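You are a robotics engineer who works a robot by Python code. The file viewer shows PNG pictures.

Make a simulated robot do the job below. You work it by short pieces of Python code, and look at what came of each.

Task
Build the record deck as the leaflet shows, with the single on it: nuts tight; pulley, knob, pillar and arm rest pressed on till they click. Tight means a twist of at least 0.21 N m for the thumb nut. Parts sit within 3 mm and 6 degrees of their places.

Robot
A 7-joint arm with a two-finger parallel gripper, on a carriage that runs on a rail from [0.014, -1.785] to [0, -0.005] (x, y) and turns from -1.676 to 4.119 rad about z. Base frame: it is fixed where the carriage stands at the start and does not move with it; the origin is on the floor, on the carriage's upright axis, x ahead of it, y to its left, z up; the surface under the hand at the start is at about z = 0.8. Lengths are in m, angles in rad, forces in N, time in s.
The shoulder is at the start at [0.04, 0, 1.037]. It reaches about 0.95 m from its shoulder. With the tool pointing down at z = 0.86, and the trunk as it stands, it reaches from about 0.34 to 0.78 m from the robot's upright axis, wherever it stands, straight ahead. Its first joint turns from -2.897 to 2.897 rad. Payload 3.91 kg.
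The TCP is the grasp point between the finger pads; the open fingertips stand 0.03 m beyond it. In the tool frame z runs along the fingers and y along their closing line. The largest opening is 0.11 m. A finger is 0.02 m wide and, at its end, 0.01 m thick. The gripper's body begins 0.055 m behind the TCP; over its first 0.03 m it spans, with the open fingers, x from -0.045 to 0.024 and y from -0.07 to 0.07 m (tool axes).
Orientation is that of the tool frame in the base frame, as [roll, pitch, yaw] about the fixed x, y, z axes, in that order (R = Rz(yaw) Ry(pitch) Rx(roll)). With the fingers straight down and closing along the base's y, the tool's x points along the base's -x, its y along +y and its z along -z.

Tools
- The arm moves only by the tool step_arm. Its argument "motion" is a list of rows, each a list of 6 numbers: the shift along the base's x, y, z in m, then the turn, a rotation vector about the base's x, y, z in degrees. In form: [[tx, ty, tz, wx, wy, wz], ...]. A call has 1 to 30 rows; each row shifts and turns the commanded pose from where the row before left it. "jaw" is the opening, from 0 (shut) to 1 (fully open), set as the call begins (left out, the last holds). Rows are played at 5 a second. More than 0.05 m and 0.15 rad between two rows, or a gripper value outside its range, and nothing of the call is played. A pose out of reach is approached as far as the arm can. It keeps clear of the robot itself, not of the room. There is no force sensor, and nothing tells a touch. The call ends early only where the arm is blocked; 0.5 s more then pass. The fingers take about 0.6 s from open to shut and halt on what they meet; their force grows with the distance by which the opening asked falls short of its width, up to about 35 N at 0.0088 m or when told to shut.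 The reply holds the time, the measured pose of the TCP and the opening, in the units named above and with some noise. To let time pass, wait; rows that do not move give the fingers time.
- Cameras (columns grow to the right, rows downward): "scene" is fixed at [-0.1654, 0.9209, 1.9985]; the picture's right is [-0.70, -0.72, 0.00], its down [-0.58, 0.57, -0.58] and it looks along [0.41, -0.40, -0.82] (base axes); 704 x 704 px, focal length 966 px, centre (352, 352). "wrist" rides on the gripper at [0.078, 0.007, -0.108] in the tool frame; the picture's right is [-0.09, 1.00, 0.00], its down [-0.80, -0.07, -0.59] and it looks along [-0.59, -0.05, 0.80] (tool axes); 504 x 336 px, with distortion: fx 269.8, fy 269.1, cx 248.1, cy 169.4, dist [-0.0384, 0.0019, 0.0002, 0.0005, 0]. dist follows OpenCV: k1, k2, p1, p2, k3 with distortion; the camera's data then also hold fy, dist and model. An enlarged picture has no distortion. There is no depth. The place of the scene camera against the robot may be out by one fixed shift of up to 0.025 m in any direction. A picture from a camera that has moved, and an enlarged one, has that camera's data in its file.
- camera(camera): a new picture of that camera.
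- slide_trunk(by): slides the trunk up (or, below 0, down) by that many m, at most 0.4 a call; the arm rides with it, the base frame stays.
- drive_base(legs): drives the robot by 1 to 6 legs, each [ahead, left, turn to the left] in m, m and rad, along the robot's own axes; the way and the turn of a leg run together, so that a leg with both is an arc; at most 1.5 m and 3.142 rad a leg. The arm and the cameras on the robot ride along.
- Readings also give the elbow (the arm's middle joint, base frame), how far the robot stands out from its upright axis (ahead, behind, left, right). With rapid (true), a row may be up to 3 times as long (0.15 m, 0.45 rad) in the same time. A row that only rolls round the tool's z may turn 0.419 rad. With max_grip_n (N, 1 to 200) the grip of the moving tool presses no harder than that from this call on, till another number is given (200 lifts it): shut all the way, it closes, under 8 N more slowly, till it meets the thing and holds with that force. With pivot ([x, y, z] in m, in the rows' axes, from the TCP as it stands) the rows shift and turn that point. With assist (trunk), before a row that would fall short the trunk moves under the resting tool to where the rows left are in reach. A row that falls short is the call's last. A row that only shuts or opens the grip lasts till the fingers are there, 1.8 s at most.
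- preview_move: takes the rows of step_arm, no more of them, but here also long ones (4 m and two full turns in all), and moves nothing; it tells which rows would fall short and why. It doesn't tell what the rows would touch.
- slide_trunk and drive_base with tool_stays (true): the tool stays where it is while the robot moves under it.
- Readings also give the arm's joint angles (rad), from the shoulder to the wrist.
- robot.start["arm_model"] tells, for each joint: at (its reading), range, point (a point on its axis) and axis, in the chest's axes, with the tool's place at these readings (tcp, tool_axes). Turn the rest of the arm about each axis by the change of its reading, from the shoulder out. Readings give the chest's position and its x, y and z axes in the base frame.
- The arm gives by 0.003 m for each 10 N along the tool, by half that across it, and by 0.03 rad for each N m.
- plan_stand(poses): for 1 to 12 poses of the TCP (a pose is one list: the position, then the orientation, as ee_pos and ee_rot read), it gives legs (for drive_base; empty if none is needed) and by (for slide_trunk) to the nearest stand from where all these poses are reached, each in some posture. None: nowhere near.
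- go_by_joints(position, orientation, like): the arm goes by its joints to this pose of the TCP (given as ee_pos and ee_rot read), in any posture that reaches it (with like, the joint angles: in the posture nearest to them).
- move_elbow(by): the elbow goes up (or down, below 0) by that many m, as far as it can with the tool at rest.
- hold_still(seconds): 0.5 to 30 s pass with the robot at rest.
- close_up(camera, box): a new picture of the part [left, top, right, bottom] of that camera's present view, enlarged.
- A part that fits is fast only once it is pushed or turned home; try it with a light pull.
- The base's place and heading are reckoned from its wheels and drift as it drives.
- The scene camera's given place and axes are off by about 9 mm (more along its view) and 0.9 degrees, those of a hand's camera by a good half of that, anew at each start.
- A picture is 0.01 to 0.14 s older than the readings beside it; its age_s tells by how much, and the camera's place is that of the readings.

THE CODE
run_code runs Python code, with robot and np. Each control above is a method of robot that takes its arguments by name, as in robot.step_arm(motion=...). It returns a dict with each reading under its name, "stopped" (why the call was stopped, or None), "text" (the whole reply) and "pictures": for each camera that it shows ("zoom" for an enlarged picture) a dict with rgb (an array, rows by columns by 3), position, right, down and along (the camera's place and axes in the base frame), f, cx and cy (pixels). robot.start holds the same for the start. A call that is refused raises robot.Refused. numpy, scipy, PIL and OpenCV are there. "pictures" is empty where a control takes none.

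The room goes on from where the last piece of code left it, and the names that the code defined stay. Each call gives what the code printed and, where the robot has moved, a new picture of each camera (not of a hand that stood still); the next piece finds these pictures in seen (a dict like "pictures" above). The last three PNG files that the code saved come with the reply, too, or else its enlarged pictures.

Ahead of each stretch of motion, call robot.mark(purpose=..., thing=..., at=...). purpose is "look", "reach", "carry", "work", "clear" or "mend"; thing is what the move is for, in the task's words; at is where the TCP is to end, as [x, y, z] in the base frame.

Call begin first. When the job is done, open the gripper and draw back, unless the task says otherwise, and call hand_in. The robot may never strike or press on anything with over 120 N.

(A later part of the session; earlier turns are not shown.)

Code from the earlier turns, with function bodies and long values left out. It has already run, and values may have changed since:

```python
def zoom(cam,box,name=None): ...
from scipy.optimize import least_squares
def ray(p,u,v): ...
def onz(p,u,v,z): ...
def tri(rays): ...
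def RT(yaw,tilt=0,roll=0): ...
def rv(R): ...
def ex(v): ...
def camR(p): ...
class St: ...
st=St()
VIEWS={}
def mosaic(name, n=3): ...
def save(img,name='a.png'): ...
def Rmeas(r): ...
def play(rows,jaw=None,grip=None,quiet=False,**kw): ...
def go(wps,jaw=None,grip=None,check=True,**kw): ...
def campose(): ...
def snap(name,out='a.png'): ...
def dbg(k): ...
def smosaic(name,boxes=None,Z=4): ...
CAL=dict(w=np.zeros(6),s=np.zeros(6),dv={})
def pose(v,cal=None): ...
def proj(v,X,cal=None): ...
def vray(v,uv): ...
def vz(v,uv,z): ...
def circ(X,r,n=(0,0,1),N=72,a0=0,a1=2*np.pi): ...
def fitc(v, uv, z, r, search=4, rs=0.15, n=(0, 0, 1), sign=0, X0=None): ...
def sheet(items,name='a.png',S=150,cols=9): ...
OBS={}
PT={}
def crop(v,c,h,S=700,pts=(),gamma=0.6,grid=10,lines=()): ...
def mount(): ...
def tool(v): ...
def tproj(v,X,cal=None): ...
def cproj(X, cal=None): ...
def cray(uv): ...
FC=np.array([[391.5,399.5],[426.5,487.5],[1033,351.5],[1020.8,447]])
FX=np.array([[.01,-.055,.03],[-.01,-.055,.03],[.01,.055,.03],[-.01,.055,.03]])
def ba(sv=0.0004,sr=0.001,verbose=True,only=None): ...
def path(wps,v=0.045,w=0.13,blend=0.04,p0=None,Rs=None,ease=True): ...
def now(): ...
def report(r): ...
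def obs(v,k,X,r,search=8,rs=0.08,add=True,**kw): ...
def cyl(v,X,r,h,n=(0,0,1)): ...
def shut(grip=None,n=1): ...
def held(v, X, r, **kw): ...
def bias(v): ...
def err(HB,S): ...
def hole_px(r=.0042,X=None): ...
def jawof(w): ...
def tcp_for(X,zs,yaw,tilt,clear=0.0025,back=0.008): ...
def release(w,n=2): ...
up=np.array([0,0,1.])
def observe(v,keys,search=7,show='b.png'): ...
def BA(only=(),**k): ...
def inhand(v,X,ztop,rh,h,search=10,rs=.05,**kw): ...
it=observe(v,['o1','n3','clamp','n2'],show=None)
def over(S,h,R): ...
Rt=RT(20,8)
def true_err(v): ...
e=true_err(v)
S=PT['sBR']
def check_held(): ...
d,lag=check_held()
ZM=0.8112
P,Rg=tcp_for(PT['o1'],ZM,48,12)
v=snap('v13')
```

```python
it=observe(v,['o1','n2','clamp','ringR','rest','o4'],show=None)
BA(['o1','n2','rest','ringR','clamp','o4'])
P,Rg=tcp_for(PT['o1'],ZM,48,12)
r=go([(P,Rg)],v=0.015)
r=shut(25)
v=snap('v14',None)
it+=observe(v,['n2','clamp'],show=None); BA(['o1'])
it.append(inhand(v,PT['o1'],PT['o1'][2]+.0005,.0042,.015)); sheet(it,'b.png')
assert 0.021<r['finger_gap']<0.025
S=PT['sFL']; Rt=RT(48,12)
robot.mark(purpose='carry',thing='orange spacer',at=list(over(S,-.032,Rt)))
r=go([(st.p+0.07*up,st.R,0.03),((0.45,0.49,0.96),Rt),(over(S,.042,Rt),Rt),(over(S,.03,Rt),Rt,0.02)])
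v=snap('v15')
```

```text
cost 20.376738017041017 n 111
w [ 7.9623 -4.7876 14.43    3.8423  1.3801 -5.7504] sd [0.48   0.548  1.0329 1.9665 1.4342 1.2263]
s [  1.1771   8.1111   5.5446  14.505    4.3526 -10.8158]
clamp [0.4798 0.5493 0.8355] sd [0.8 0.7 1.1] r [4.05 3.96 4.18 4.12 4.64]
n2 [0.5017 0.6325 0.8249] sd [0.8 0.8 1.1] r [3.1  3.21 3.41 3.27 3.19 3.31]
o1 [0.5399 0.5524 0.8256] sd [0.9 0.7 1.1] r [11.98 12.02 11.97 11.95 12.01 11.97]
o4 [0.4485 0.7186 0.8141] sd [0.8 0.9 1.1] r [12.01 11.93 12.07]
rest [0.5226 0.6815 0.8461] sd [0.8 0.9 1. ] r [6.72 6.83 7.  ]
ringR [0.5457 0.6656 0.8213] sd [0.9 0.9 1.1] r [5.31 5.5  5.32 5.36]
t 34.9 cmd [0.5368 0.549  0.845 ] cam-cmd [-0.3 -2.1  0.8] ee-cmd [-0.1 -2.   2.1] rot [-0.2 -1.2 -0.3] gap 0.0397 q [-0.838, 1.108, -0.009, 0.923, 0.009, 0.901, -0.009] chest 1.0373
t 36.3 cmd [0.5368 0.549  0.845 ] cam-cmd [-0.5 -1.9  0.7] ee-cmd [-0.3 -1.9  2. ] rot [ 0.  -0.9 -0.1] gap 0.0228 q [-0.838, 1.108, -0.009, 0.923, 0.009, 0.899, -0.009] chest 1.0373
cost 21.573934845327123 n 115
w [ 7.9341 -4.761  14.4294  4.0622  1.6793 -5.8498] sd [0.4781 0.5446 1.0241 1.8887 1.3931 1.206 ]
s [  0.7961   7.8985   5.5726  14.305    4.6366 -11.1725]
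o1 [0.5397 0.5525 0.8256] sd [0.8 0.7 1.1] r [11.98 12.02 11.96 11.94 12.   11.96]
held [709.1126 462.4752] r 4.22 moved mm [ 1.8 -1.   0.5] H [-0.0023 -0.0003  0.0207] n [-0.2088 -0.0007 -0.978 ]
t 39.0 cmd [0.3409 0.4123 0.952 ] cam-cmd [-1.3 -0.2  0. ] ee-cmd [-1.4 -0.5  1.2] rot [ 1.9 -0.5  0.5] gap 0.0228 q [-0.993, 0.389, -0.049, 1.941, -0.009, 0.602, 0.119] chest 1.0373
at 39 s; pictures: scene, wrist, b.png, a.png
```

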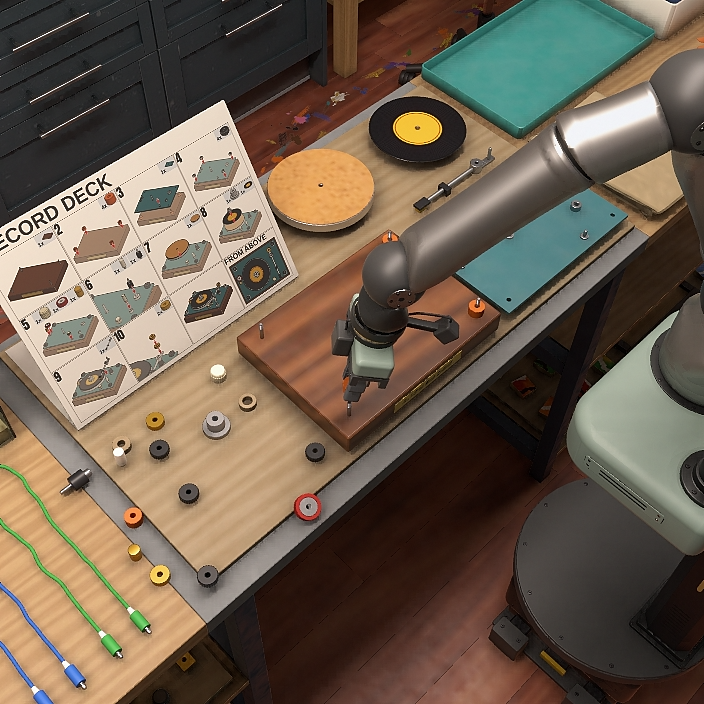

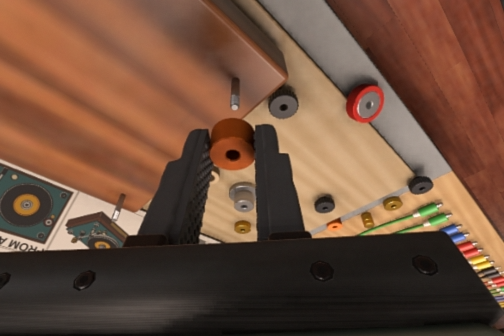

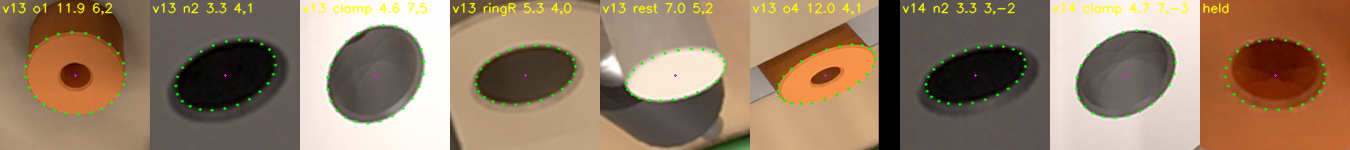

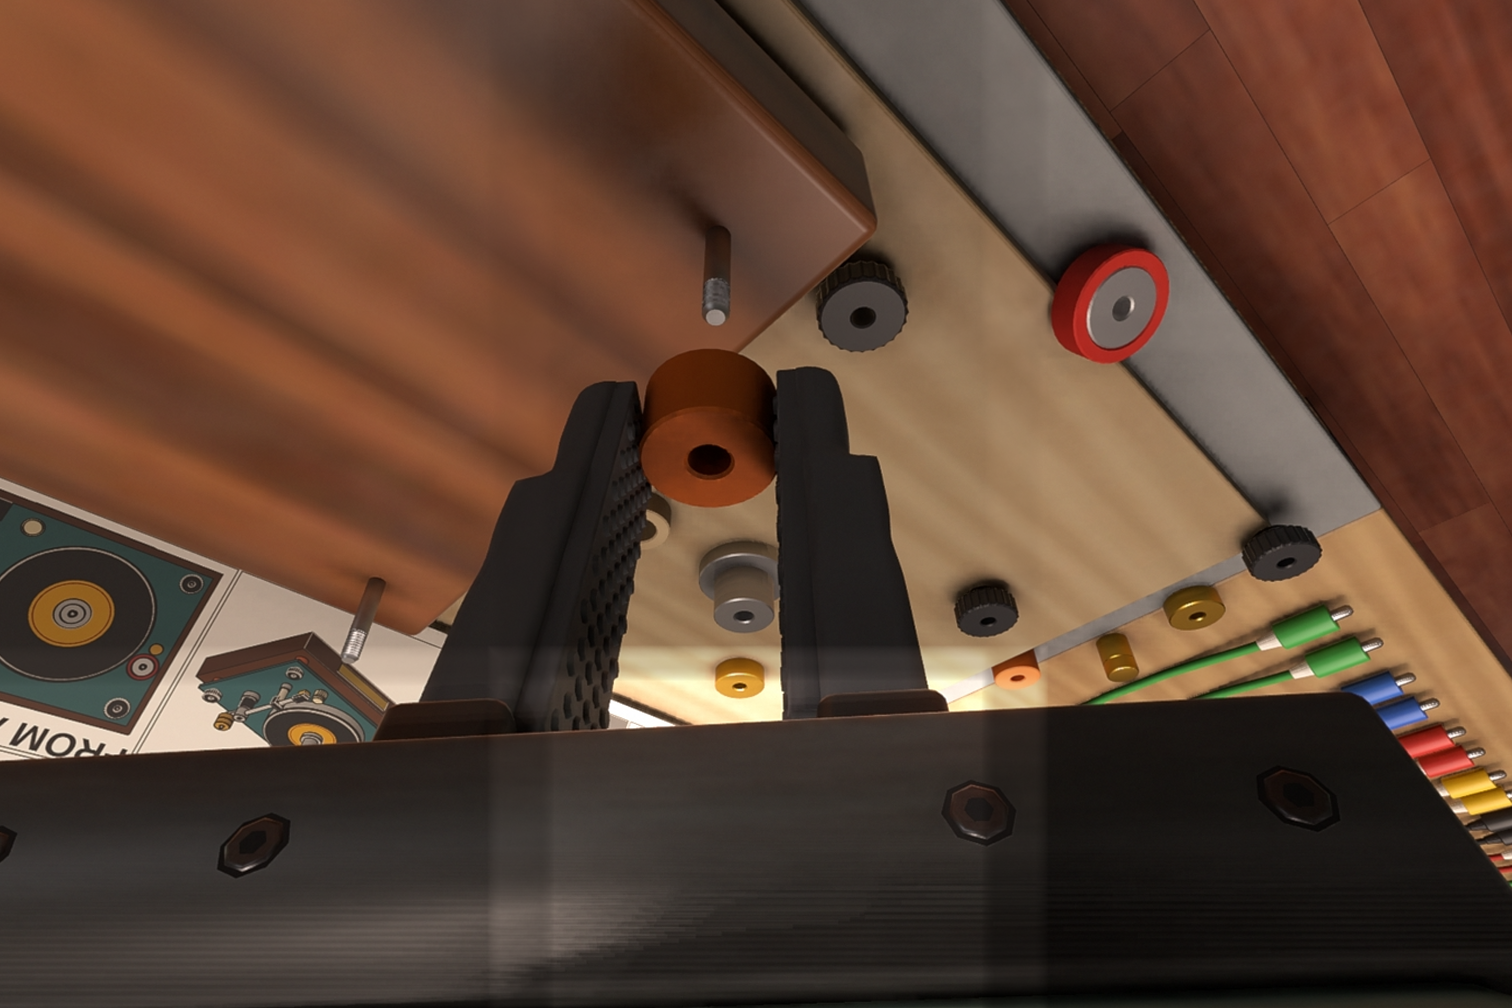

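```python
for k in OBS:
    if k[1] in('clamp','cw1','cw2','n1','n2','n3','n4'): OBS[k]['sig']=1.2
it=observe(v,['sFL','n1','n3','n4','clamp','o4'],search=8,show=None)
for k in OBS:
    if k[1] in('clamp','cw1','cw2','n1','n2','n3','n4'): OBS[k]['sig']=1.2
OBS[('v15','sBL')]=fitc(v,(350,659),.8877,.002,search=2,rs=0.0); it.append(('sBL',OBS[('v15','sBL')])); sheet(it,'b.png')
BA(['sFL','sBL','sFR','sBR','n1'])
e=true_err(v); S=PT['sFL']
r=go([(over(S,.006,Rt)-0.7*e,Rt,.012),(over(S,-.005,Rt)-0.7*e,Rt,0.004)],blend=.004)
d,lag=check_held()
if lag<0.0025 and d<4:
    r=go([(over(S,-.0318,Rt)-0.5*e,Rt)],v=0.008)
v=snap('v16')
```

```text
cost 43.070616915499436 n 128
w [ 8.1253 -4.707  13.7106  4.3221  0.9416 -5.7657] sd [0.4887 0.5382 1.0232 1.8052 1.3764 1.1935]
s [ -0.2001   7.1582   6.3787  13.9859   5.7317 -11.4588]
v13 bad [('clamp', 1.6)]
v15 bad [('n3', 1.8), ('o4', 6.3)]
n1 [0.3489 0.4782 0.8259] sd [0.7 0.6 1.3] r [3.82 3.93 3.84]
sBL [0.5271 0.4176 0.8882] sd [2.1 0.8 1.7] r [1.82 2.  ]
sBR [0.5292 0.1531 0.8883] sd [0.9 0.6 1.2] r [2.03 1.85 2.1  1.97]
sFL [0.3448 0.4169 0.8887] sd [0.7 0.6 1.2] r [2.03 1.95 1.99]
sFR [0.3447 0.1531 0.8882] sd [0.7 0.5 1.2] r [2.05 1.94 1.97 1.96]
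true-cmd mm [-1.48 -1.11  0.3 ]
t 40.4 cmd [0.3413 0.4131 0.9182] cam-cmd [ 0.  -0.9  1.2] ee-cmd [0.6 0.  2.1] rot [ 0.6 -0.2  0.8] gap 0.0228 q [-0.988, 0.45, -0.045, 1.96, -0.009, 0.524, 0.119] chest 1.0373
slip px [0.1635 0.0115] lag mm 1.6355794521479838
t 42.1 cmd [0.341  0.4129 0.8915] cam-cmd [ 0.3 -0.5 -0.5] ee-cmd [-0.8  0.2  0.6] rot [ 2.9 -3.4 -0.3] gap 0.0228 q [-0.988, 0.499, -0.042, 1.976, -0.01, 0.456, 0.122] chest 1.0373
at 42 s; pictures: scene, wrist, b.png, a.png
```

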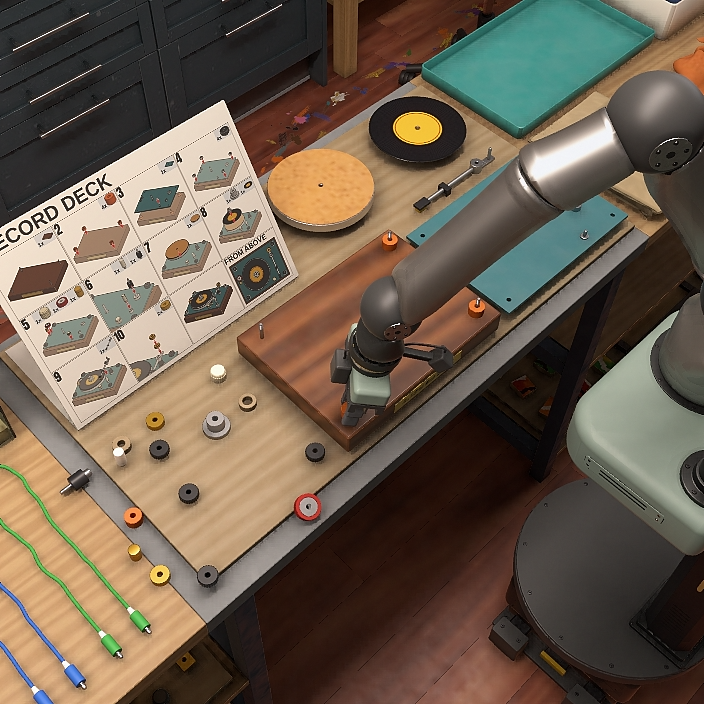

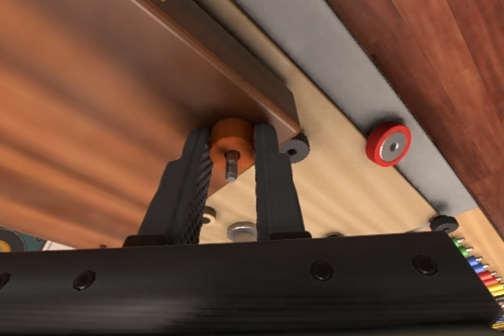

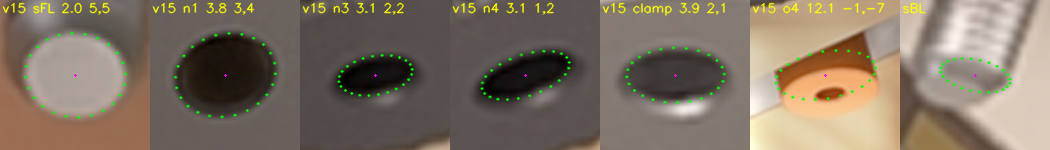

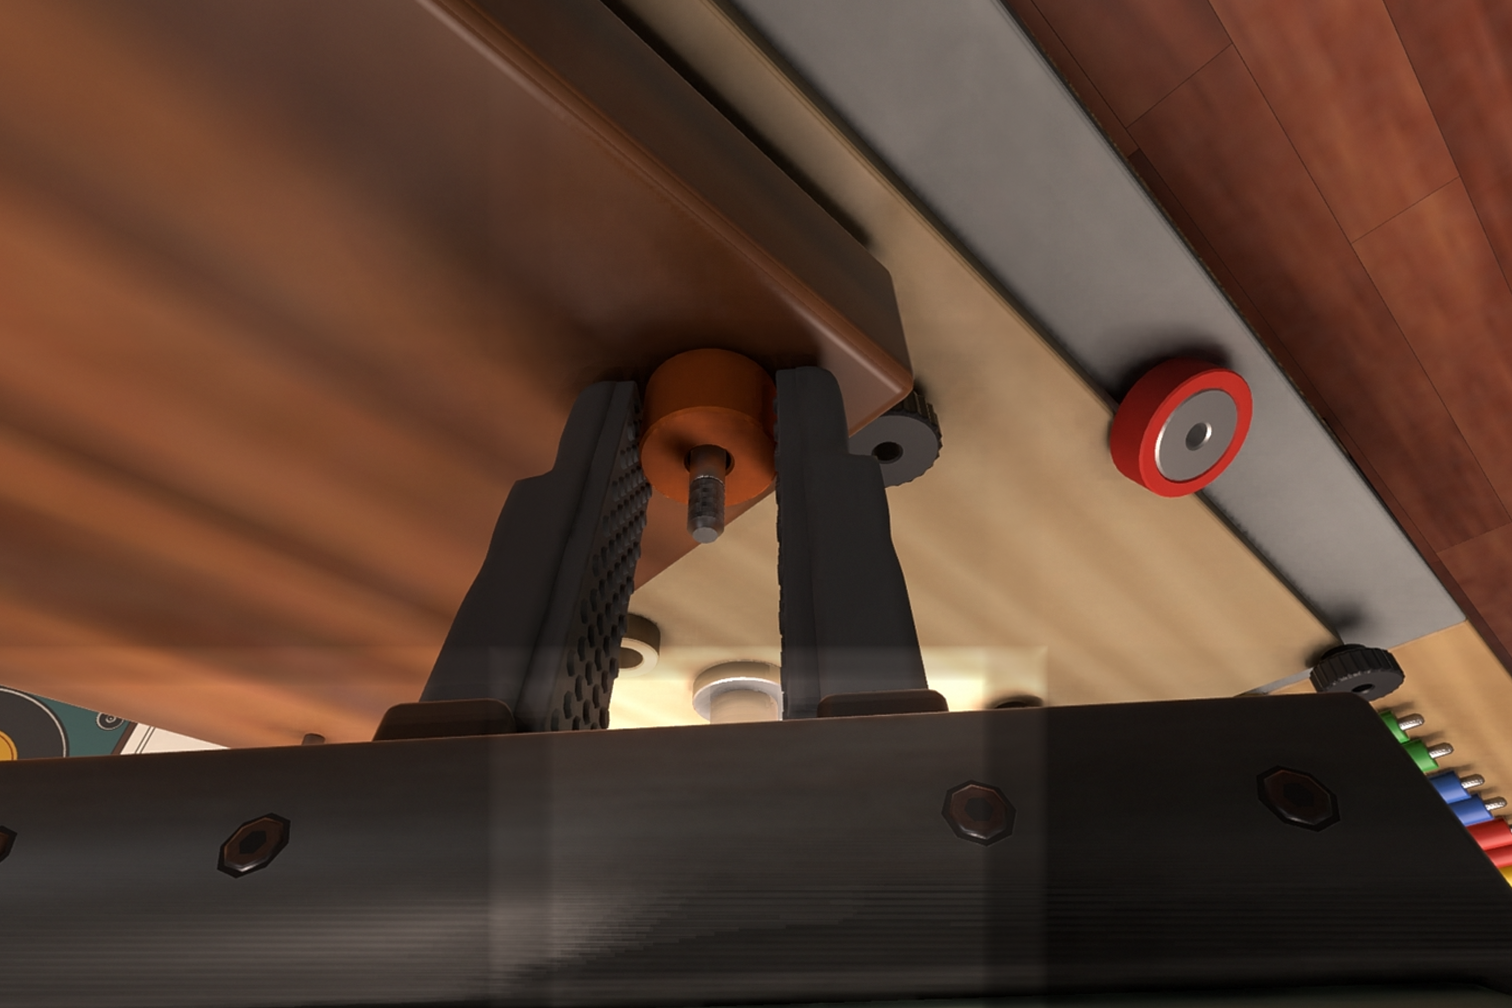

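```python
for k in [('v15','o4'),('v15','sBL'),('v15','n3'),('v15','n4')]: OBS.pop(k)
observe(v,['sFL','n1'],search=8); OBS[('v16','n1')]['sig']=1.2
BA(['sFL','sFR','sBR','o4','o1'])
for vn,uv in [('v13',(1160,548)),('v13',(1370,447)),('v9',(1030,533)),('v9',(1490,302)),('v3',(650,690)),('v3',(1010,408))]: print('left edge',vz(VIEWS[vn],uv,0.8112))
for vn,uv in [('v3',(750,35)),('v3',(1030,335)),('v16',(800,100)),('v16',(1300,600))]: print('front edge',vz(VIEWS[vn],uv,0.8112))
ZT=0.7995
P,Rg=tcp_for(PT['o4'],ZT,87,33)
wps=[(st.p+0.06*up,st.R,0.03),((0.42,0.60,0.95),RT(72,26)),(P+0.08*up,Rg),(P+0.035*up,Rg,0.025)]
print(P,robot.preview_move(motion=path(wps+[(P,Rg)]))['text'])
```

```text
cost 20.66060321467823 n 125
w [ 8.0575 -4.7098 14.0828  4.3873  1.2387 -5.8421] sd [0.4782 0.5308 0.9775 1.7668 1.3828 1.1838]
s [  0.1476   6.8875   5.7996  13.7004   5.292  -11.4901]
o1 [0.5393 0.5523 0.8261] sd [0.8 0.7 1. ] r [11.97 12.   11.96 11.93 11.98 11.93]
o4 [0.4482 0.7184 0.8144] sd [0.7 0.8 1. ] r [12.01 11.92 12.05]
sBR [0.5294 0.1531 0.888 ] sd [0.9 0.6 1.1] r [2.03 1.84 2.1  1.97]
sFL [0.3451 0.4169 0.8881] sd [0.6 0.6 1. ] r [2.03 1.96 1.99 1.98]
sFR [0.345  0.1531 0.8878] sd [0.7 0.5 1.1] r [2.05 1.94 1.97 1.96]
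left edge [0.5172 0.7048 0.8112]
left edge [0.4612 0.705  0.8112]
left edge [0.4295 0.7069 0.8112]
left edge [0.3212 0.7047 0.8112]
left edge [0.5297 0.7052 0.8112]
left edge [0.3276 0.7042 0.8112]
front edge [0.3068 0.56   0.8112]
front edge [0.3065 0.6864 0.8112]
front edge [0.3082 0.406  0.8112]
front edge [0.3069 0.6508 0.8112]
[0.4475 0.7064 0.8323] every row is in reach
at 42 s; pictures: scene, wrist, b.png
```

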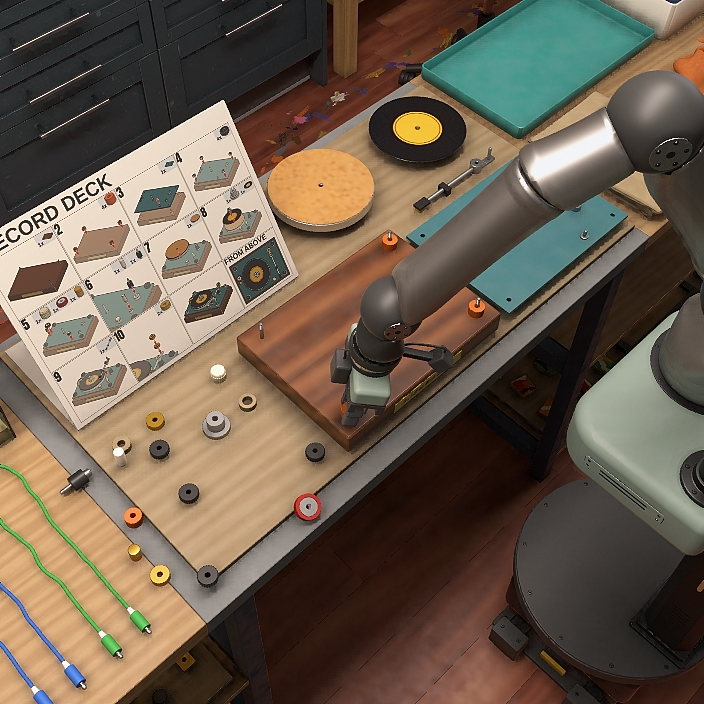

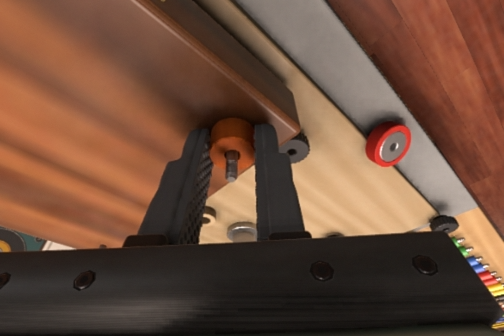

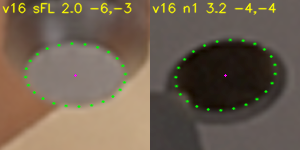

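```python
robot.mark(purpose='clear',thing='orange spacer',at=list(st.p+[0,0,.06]))
release(0.038)
P,Rg=tcp_for(PT['o4'],ZT,90,33)
robot.mark(purpose='reach',thing='orange spacer',at=list(P))
r=go([(st.p+0.06*up,st.R,0.03),((0.42,0.60,0.95),RT(74,26)),(P+0.08*up,Rg),(P+0.03*up,Rg,0.025)])
v=snap('v17')
```

```text
t 45.7 cmd [0.4482 0.7064 0.8623] cam-cmd [0.  2.3 2.1] ee-cmd [ 0.  -0.1  1.2] rot [-0.5 -1.9 -3.9] gap 0.038 q [-0.855, 1.253, 0.356, 0.696, 0.012, 0.745, -0.684] chest 1.0375
at 46 s; pictures: scene, wrist, a.png
```

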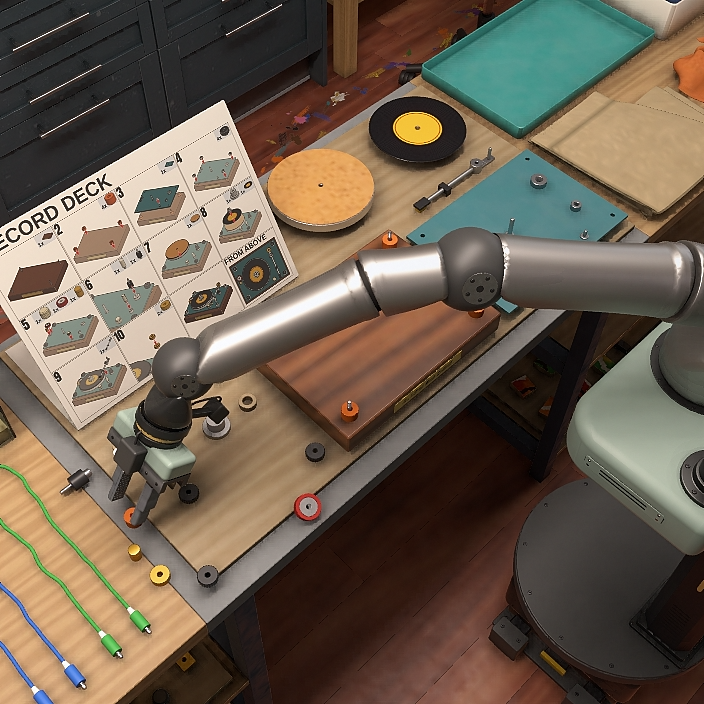

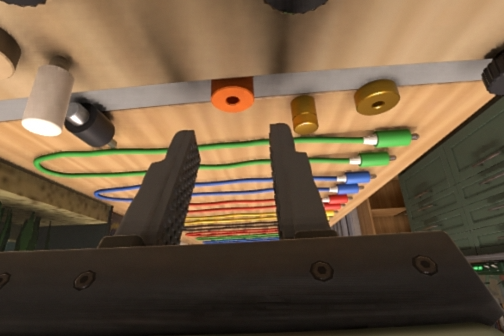

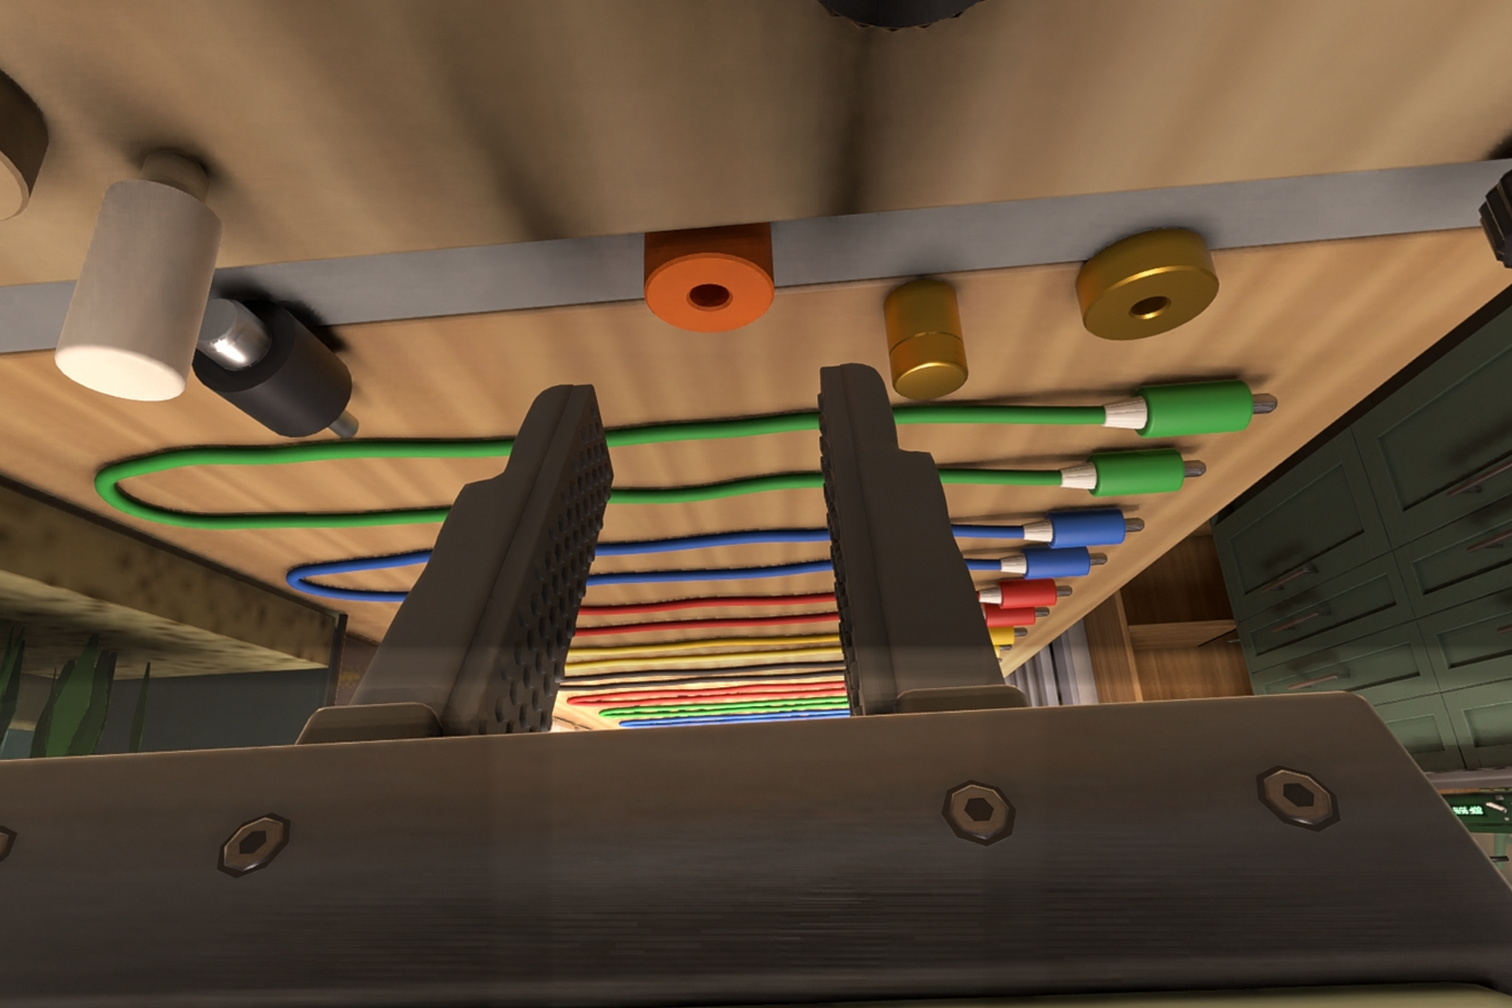

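```python
it=observe(v,['o4','rest','pulley','cw2'],search=10); OBS[('v17','cw2')]['sig']=1.5
BA(['o4','rest','pulley','cw2','sFL'])
p,R=tool(v); e=p-st.p; print(e*1e3)
P,Rg=tcp_for(PT['o4'],PT['o4'][2]-.0145,90,33); print(P)
```

```text
cost 24.52653916201188 n 133
w [ 8.4164 -4.4771 12.6803  4.4045  1.0681 -5.9453] sd [0.5168 0.5175 0.8374 1.5746 1.3552 1.1582]
s [  0.9595   7.0729   5.0609  14.0225   5.1009 -11.4218]
cw2 [0.3585 0.742  0.8099] sd [0.6 0.8 0.9] r [3.9  4.03 3.37 3.29]
o4 [0.4474 0.7182 0.8157] sd [0.6 0.7 0.9] r [12.01 11.92 12.05 11.86]
pulley [0.4042 0.7473 0.8211] sd [0.6 0.7 0.8] r [7.79 7.59 7.69 7.64]
rest [0.5214 0.6811 0.8476] sd [0.7 0.7 0.8] r [6.72 6.83 6.99 6.65]
sFL [0.3444 0.4168 0.8891] sd [0.6 0.5 1. ] r [2.04 1.95 1.99 1.98]
[0.1456 1.1083 1.8478]
[0.4474 0.7062 0.834 ]
at 46 s; pictures: b.png
```

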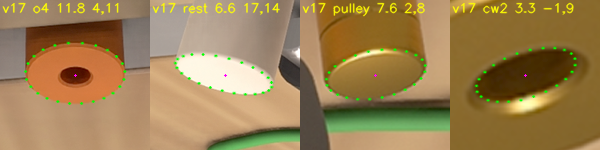

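```python
def fing(cal,P):
    r0=((cproj(FX,cal)-FC)/2.).ravel(); J=(((cproj(FX+[0,0,.001],cal)-FC)/2.).ravel()-r0)/.001
    dz=-(J@r0)/(J@J+1/.004**2); st.ztip=0.03+dz
    return np.r_[((cproj(FX+[0,0,dz],cal)-FC)/2.).ravel(),dz/.004]
FX[:,1]=np.sign(FX[:,1])*0.0554
EXTRA=[fing]
BA(['o4','rest','pulley','cw2','sFL','sFR','sBR','o1','o2','n2']); print(fing(CAL,None),st.ztip)
print({k:np.round(d*1e3,1) for k,d in CAL['dv'].items()})
```

```text
cost 21.126817474041882 n 134
w [ 8.1017 -2.2723 10.4937  5.2614  0.6311 -5.5052] sd [0.2685 0.9009 1.0309 1.5615 1.2632 1.0564]
s [ -0.2891   4.9424   3.6315  14.0006   6.0614 -11.4097]
cw2 [0.359  0.7415 0.8129] sd [0.4 0.7 1.4] r [3.9  4.03 3.37 3.29]
n2 [0.5008 0.6316 0.8294] sd [0.5 0.6 1.4] r [3.09 3.21 3.41 3.26 3.19 3.3  3.28]
o1 [0.5387 0.5516 0.8303] sd [0.5 0.5 1.4] r [11.96 12.   11.95 11.92 11.97 11.93]
o2 [0.4489 0.5986 0.8302] sd [0.4 0.5 1.4] r [11.97 12.   11.97 11.94]
o4 [0.4477 0.7176 0.8187] sd [0.4 0.6 1.3] r [12.   11.91 12.04 11.85]
pulley [0.4046 0.7467 0.8241] sd [0.4 0.6 1.3] r [7.78 7.58 7.68 7.63]
rest [0.5217 0.6805 0.8505] sd [0.5 0.6 1.3] r [6.71 6.82 6.98 6.65]
sBR [0.5288 0.1529 0.8922] sd [0.7 0.4 1.4] r [2.03 1.84 2.1  1.97]
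sFL [0.3448 0.4165 0.8921] sd [0.4 0.4 1.4] r [2.04 1.95 1.99 1.98]
sFR [0.3445 0.1529 0.8922] sd [0.4 0.3 1.5] r [2.05 1.94 1.97 1.95]
[-0.0155  0.1538 -0.215  -0.0317  0.0275  0.4411 -0.0018 -0.0197 -1.0087] 0.02596531968120512
{'v0': array([ 0.1, -0.1, -0.2, -0.3, -0.1,  0.5]), 'v1': array([-0.5, -0.2, -0.1, -0.2,  0.5, -0.8]), 'v10': array([-0.9,  0.4,  0.3,  0.3,  0.4, -0. ]), 'v11': array([-0. , -0.2,  0.2, -0.2,  0. , -0.2]), 'v12': array([ 0.6,  0.7,  0.1,  0.4, -0.3,  0.2]), 'v13': array([ 0.2, -0.7,  0. ,  0.1, -0.2, -0.7]), 'v14': array([ 0.7, -0. ,  0.2,  0.1, -0.2, -0. ]), 'v15': array([ 0.2, -0.6, -0. , -0.3, -0.2, -0.2]), 'v16': array([-0.1,  0.8,  0.3,  0.6, -0.2,  0.1]), 'v17': array([ 0. , -0.3, -0. , -0.1,  0.1, -0.2]), 'v2': array([-0.2,  0.8,  0. ,  0.6,  0.5,  0.8]), 'v3': array([ 0.3,  0.1, -0.1, -0.4, -0.4,  0.5]), 'v4': array([ 0.3, -0. ,  0. , -0.1, -0.2,  0.1]), 'v5': array([-0.3, -0.2, -0.3, -0.2,  0.2,  0.2]), 'v6': array([-0.5, -0.4, -0.6, -0.2,  0.6, -0.1]), 'v7': array([-0.3,  0.3,  0.7,  0. , -0.2,  0.3]), 'v8': array([ 0.6, -0.1, -0. ,  0.1, -0.1, -0.2]), 'v9': array([-0.1,  0.1, -0.4,  0.1,  0.4, -0. ])}
at 46 s; pictures: none, as the robot has not moved
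```

```python
def tcp_for(X,zs,yaw,tilt,clear=0.0025,back=0.008):
    R=RT(yaw,tilt); t=np.radians(tilt); d=np.array([np.cos(np.radians(yaw)),np.sin(np.radians(yaw)),0])
    T=np.array([X[0],X[1],zs+clear+0.0095*abs(np.sin(t))])+back*np.sin(t)*d
    return T-st.ztip*R[:,2],R
zmat=lambda: PT['o1'][2]-.0145
ztab=lambda: PT['o4'][2]-.0145
p,R=tool(v); e=p-st.p; print(e*1e3)
P,Rg=tcp_for(PT['o4'],ztab(),90,33); print(P)
r=go([(P-0.5*e,Rg)],v=0.012)
r=shut(25)
v=snap('v18')
```

```text
[0.1102 1.9321 2.0664]
[0.4477 0.7079 0.8336]
t 47.0 cmd [0.4477 0.7069 0.8326] cam-cmd [-0.7 -1.1  1.3] ee-cmd [-0.2  0.   1.1] rot [ 0.8 -2.  -3.7] gap 0.038 q [-0.855, 1.3, 0.36, 0.689, 0.01, 0.709, -0.7] chest 1.0375
t 48.2 cmd [0.4477 0.7069 0.8326] cam-cmd [-0.7 -1.1  1.1] ee-cmd [-0.3  0.1  0.8] rot [ 0.7 -2.1 -3.5] gap 0.0227 q [-0.855, 1.3, 0.36, 0.689, 0.01, 0.709, -0.702] chest 1.0375
at 48 s; pictures: scene, wrist, a.png
```

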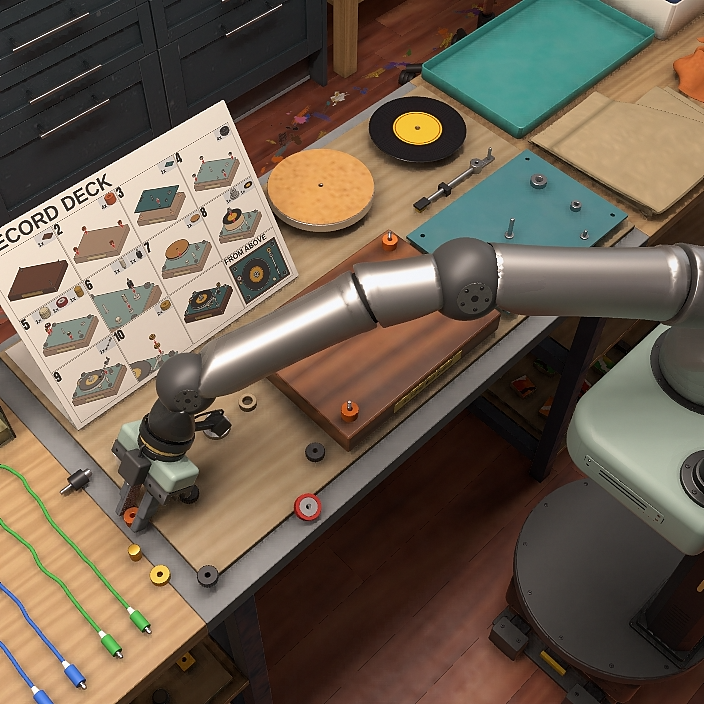

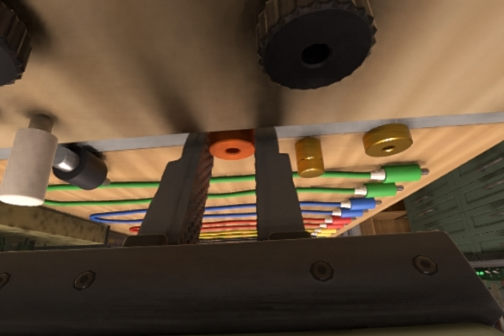

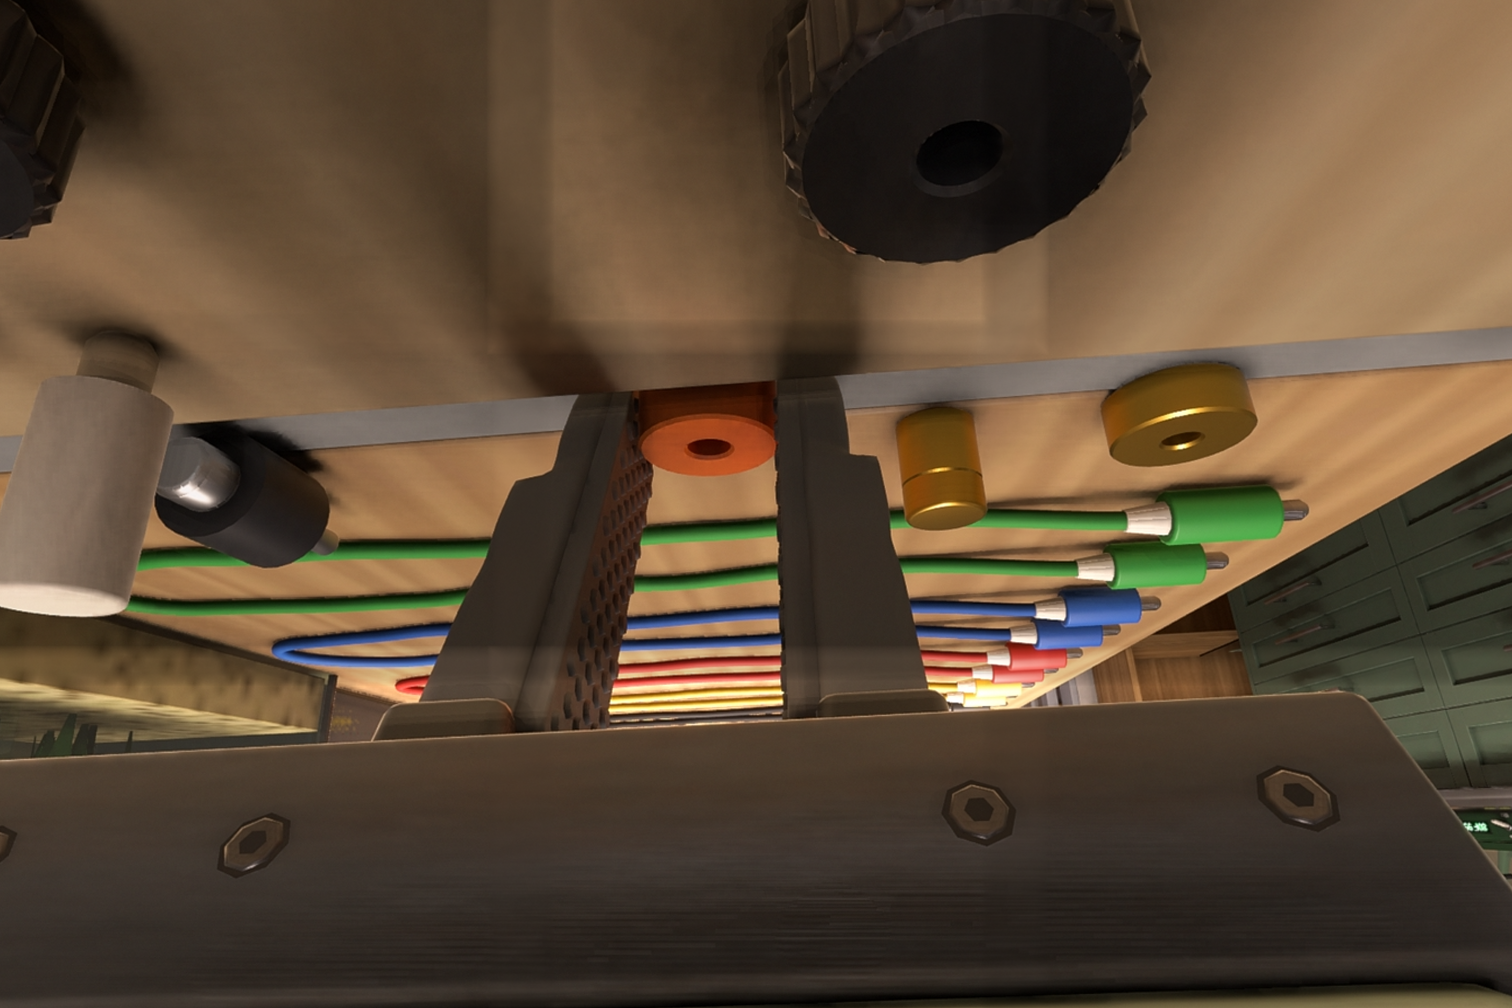

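```python
def inhand(v,X,ztop,rh,h,search=10,rs=.05,sf=.0007,sz=.0003,uv=None,**kw):
    if uv is None: f=fitc(v,None,None,rh,X0=[X[0],X[1],ztop],search=search,rs=rs,**kw)
    else: f=fitc(v,uv,ztop,rh,search=search,rs=rs,**kw)
    p,R=tool(v); fw=np.cross(R[:,1],up); fw/=np.linalg.norm(fw)
    Y=least_squares(lambda Y:np.r_[(proj(v,Y)-f['uv'])/.5,(Y[2]-ztop)/sz,(Y-X)@fw/sf],np.array([X[0],X[1],ztop]),x_scale=1e-3).x
    st.H=R.T@(Y-p); st.n=R.T@up; st.HB=st.H-h*st.n; st.huv=f['uv']; st.hr=f['r']
    print('held',f['uv'],'r',round(f['r']*1e3,2),'moved mm',np.round((Y-X)*1e3,1),'H',st.H,'n',st.n); return ('held',f)
it=observe(v,['pulley','n3'],search=14,show=None); OBS[('v18','n3')]['sig']=4
OBS[('v18','pulley')]['sig']=1.2
BA(['o4','pulley'])
it.append(inhand(v,PT['o4'],PT['o4'][2],.012,.0145,rs=.02)); sheet(it,'b.png')
PT['sBL']=PT['sBR']+PT['sFL']-PT['sFR']; OBS.pop(('v2','sBL'),None)
S=PT['sBL']; Rt=RT(48,33)
robot.mark(purpose='carry',thing='orange spacer',at=list(over(S,-.032,Rt)))
r=go([(st.p+0.08*up,st.R,0.025),((0.47,0.56,0.96),RT(68,33)),(over(S,.042,Rt),Rt),(over(S,.018,Rt),Rt,0.02)])
v=snap('v19')
```

```text
cost 22.97568552579761 n 138
w [ 8.0547 -2.6719 11.007   5.419   0.8609 -5.692 ] sd [0.2661 0.8657 0.9478 1.5627 1.2505 1.0456]
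s [ -0.2771   5.0651   4.1562  13.8108   6.0861 -11.7528]
v18 bad [('n3', 1.6)]
o4 [0.4476 0.7176 0.818 ] sd [0.4 0.6 1.2] r [12.   11.91 12.04 11.85]
pulley [0.4045 0.7467 0.8234] sd [0.4 0.6 1.2] r [7.78 7.58 7.68 7.63 7.37]
held [708.6621 449.2659] r 11.55 moved mm [0.7 0.2 0.1] H [-0.0009 -0.0004  0.0197] n [-0.5454 -0.0022 -0.8382]
t 51.4 cmd [0.5211 0.4082 0.9401] cam-cmd [ 0.6 -0.8  2.5] ee-cmd [ 0.  -0.3  4.5] rot [1.5 1.7 2.3] gap 0.0227 q [-0.574, 0.567, 0.131, 1.777, 0.119, 0.234, -0.283] chest 1.0375
at 51 s; pictures: scene, wrist, b.png, a.png
```

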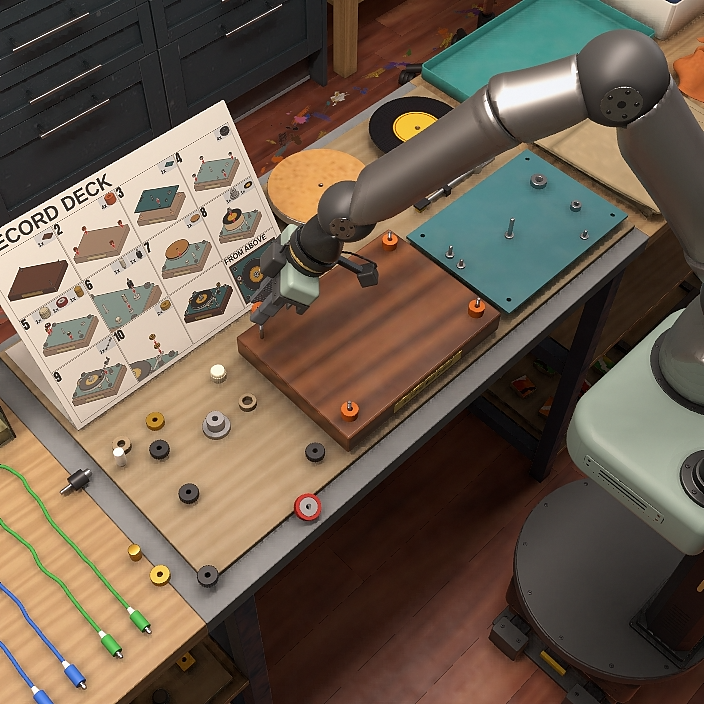

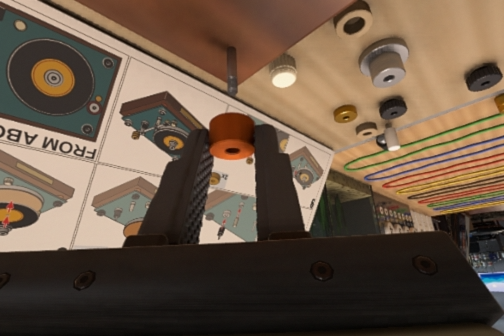

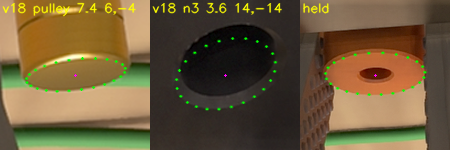

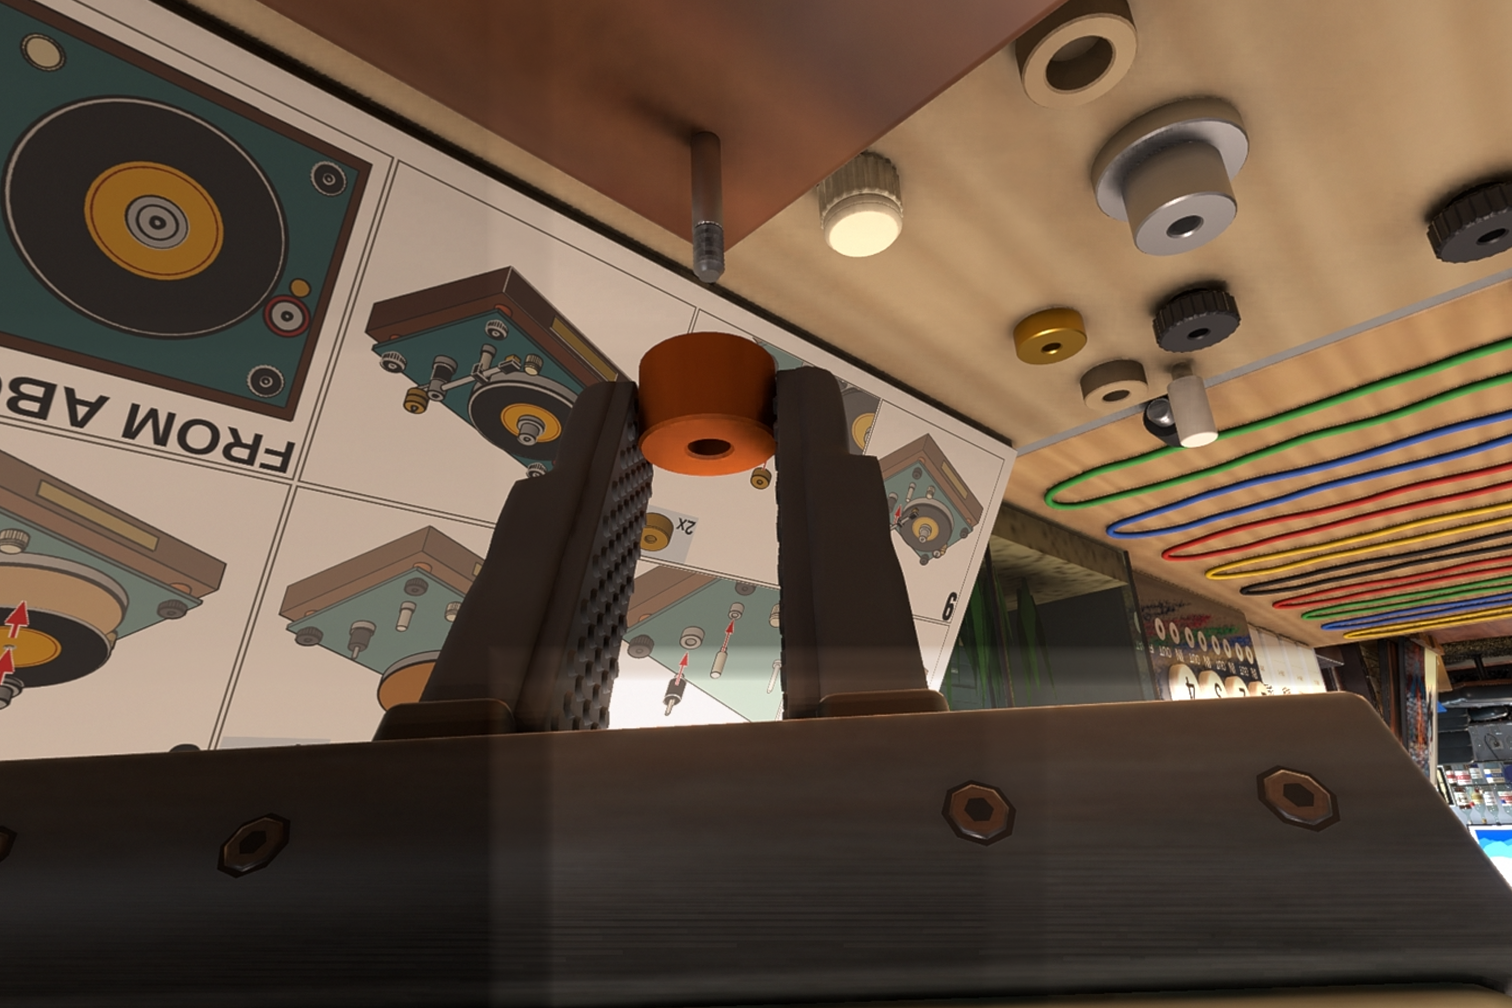

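```python
s1=smosaic('s1')
it=observe(v,['sBL','knob','ringR','rest','n2','clamp'],search=12,show=None)
for k in('n2','clamp','knob','rest'): OBS[('v19',k)]['sig']=1.5
it+=observe(s1,['sBL','sBR','knob','ringP','clamp','hBL','spindle','pinI','pinP'],search=3,show=None)
OBS[('s1','sockP')]=fitc(s1,(4*538.7,4*179.8),.845,.0138); it.append(('sockP',OBS[('s1','sockP')]))
PT['hFR']=PT['hBR']+PT['hFL']-PT['hBL']; it+=observe(s1,['hFR'],show=None)
sheet(it,'b.png')
def rect(cal,P):
    r=[]
    if 'sBL' in P:
        r+=list((P['sBL']+P['sFR']-P['sBR']-P['sFL'])/.0001)
        r+=[(P['sBR']-P['sFR'])@(P['sFL']-P['sFR'])/.26/.0001,(P['sBR'][2]-P['sFR'][2])/.0001,(P['sFL'][2]-P['sFR'][2])/.0001]
    return np.array(r)
EXTRA=[fing,rect]
BA(['sBL','sBR','sFL','sFR','hBL','hBR','hFL','spindle','sockP','pinI','pinP','knob']); print(st.ztip)
e=true_err(v)
```

```text
cost 62.717775654077144 n 172
w [ 8.0648 -2.2239 10.27    5.2815  0.5375 -5.1968] sd [0.2421 0.7214 0.786  1.3518 1.0841 0.9729]
s [ -0.8469   0.1714   1.2317  10.9521   6.7657 -13.3727]
v18 bad [('n3', 2.5)]
v19 bad [('sBL', 1.6), ('knob', 3.9), ('clamp', 3.7)]
s1 bad [('sBL', 3.8)]
hBL [0.52   0.082  0.8391] sd [0.5 0.4 1.1] r [3.76 3.66 3.88 3.9  3.85]
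hBR [ 0.5201 -0.1818  0.8385] sd [0.9 1.  1.7] r [3.7 3.8]
hFL [0.3364 0.082  0.8393] sd [0.5 0.5 1.4] r [3.9  3.85 3.88 3.9 ]
knob [0.5449 0.4904 0.8332] sd [0.5 0.4 1.1] r [10.01  9.87  9.89  9.82]
pinI [0.4599 0.0824 0.8617] sd [0.5 0.3 1.1] r [1.83 1.87 1.89 1.86 1.84]
pinP [0.4332 0.0855 0.8539] sd [0.5 0.3 1.1] r [1.77 1.86 1.88 1.91 2.05 1.85]
sBL [0.5276 0.4164 0.8938] sd [0.4 0.4 1. ] r [1.48 1.35]
sBR [0.5278 0.1528 0.8936] sd [0.5 0.3 1. ] r [2.02 1.84 2.08 1.95 1.92]
sFL [0.344  0.4162 0.8936] sd [0.3 0.3 1. ] r [2.02 1.96 1.97 1.96]
sFR [0.3442 0.1526 0.8936] sd [0.4 0.3 1. ] r [2.04 1.94 1.96 1.94]
sockP [ 0.4681 -0.1478  0.8493] sd [0.7 0.8 1.5] r [13.49 13.96]
spindle [ 0.423  -0.0198  0.8786] sd [0.5 0.4 1.2] r [2.32 2.49 2.39]
0.025852255761598997
true-cmd mm [ 0.64 -1.03  1.98]
at 51 s; pictures: b.png
```

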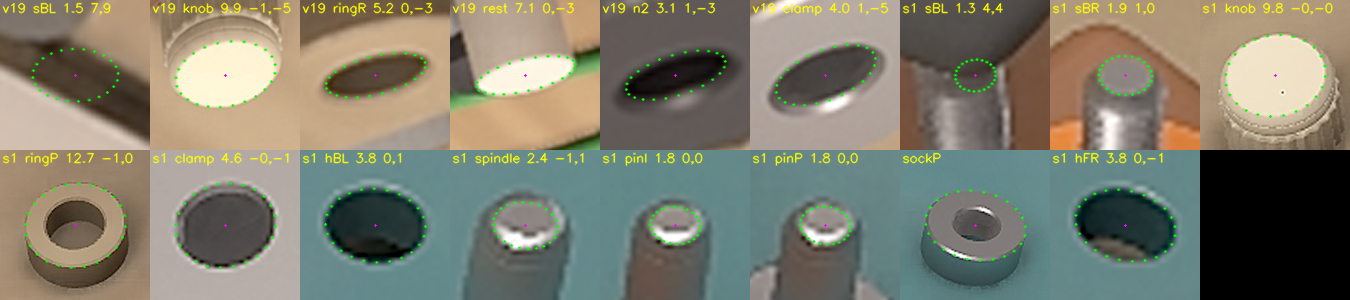

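```python
OBS.pop(('s1','sBL'))
OBS[('v19','sBL')]=fitc(v,(709.5,277.5),PT['sBL'][2],.002,search=1,rs=0); print(OBS[('v19','sBL')]['uv'])
OBS[('v2','sBL')]=dict(uv=np.array([628.5,711.5]),sig=1.5,view='v2')
BA(['sBL','sBR','sFL','sFR','knob']); print(st.ztip)
e=true_err(v); p,R=tool(v); Xh=p+R@st.H
save(np.hstack([crop(v,(708,210),90,lines=cyl(v,PT['sBL']-[0,0,.0015],.003,.0305)+[proj(v,circ(PT['sBL'],.002))],gamma=.6),crop(v,(708,405),90,lines=cyl(v,Xh,.012,.0138,n=R@st.n),gamma=.6)]),'a.png')
```

```text
[708.5953 275.6732]
cost 28.090061820452554 n 172
w [ 8.0332 -3.1685 11.6106  5.0888  0.9894 -5.5234] sd [0.2381 0.7172 0.778  1.3261 1.0501 0.9515]
s [ -1.3277   4.9636   4.0296  13.4679   6.8033 -12.2553]
v2 bad [('sBL', 2.2)]
knob [0.5448 0.4908 0.832 ] sd [0.5 0.4 1.1] r [10.    9.85  9.87  9.8 ]
sBL [0.5288 0.4164 0.8911] sd [0.4 0.4 1. ] r [2.04]
sBR [0.5286 0.1528 0.891 ] sd [0.5 0.3 1. ] r [2.03 1.84 2.1  1.96 1.92]
sFL [0.3446 0.4165 0.891 ] sd [0.3 0.3 1. ] r [2.03 1.95 1.99 1.98]
sFR [0.3445 0.1528 0.891 ] sd [0.4 0.3 1. ] r [2.04 1.94 1.97 1.95]
0.027473042576671644
true-cmd mm [ 0.71 -0.33  2.84]
at 51 s; pictures: a.png
```

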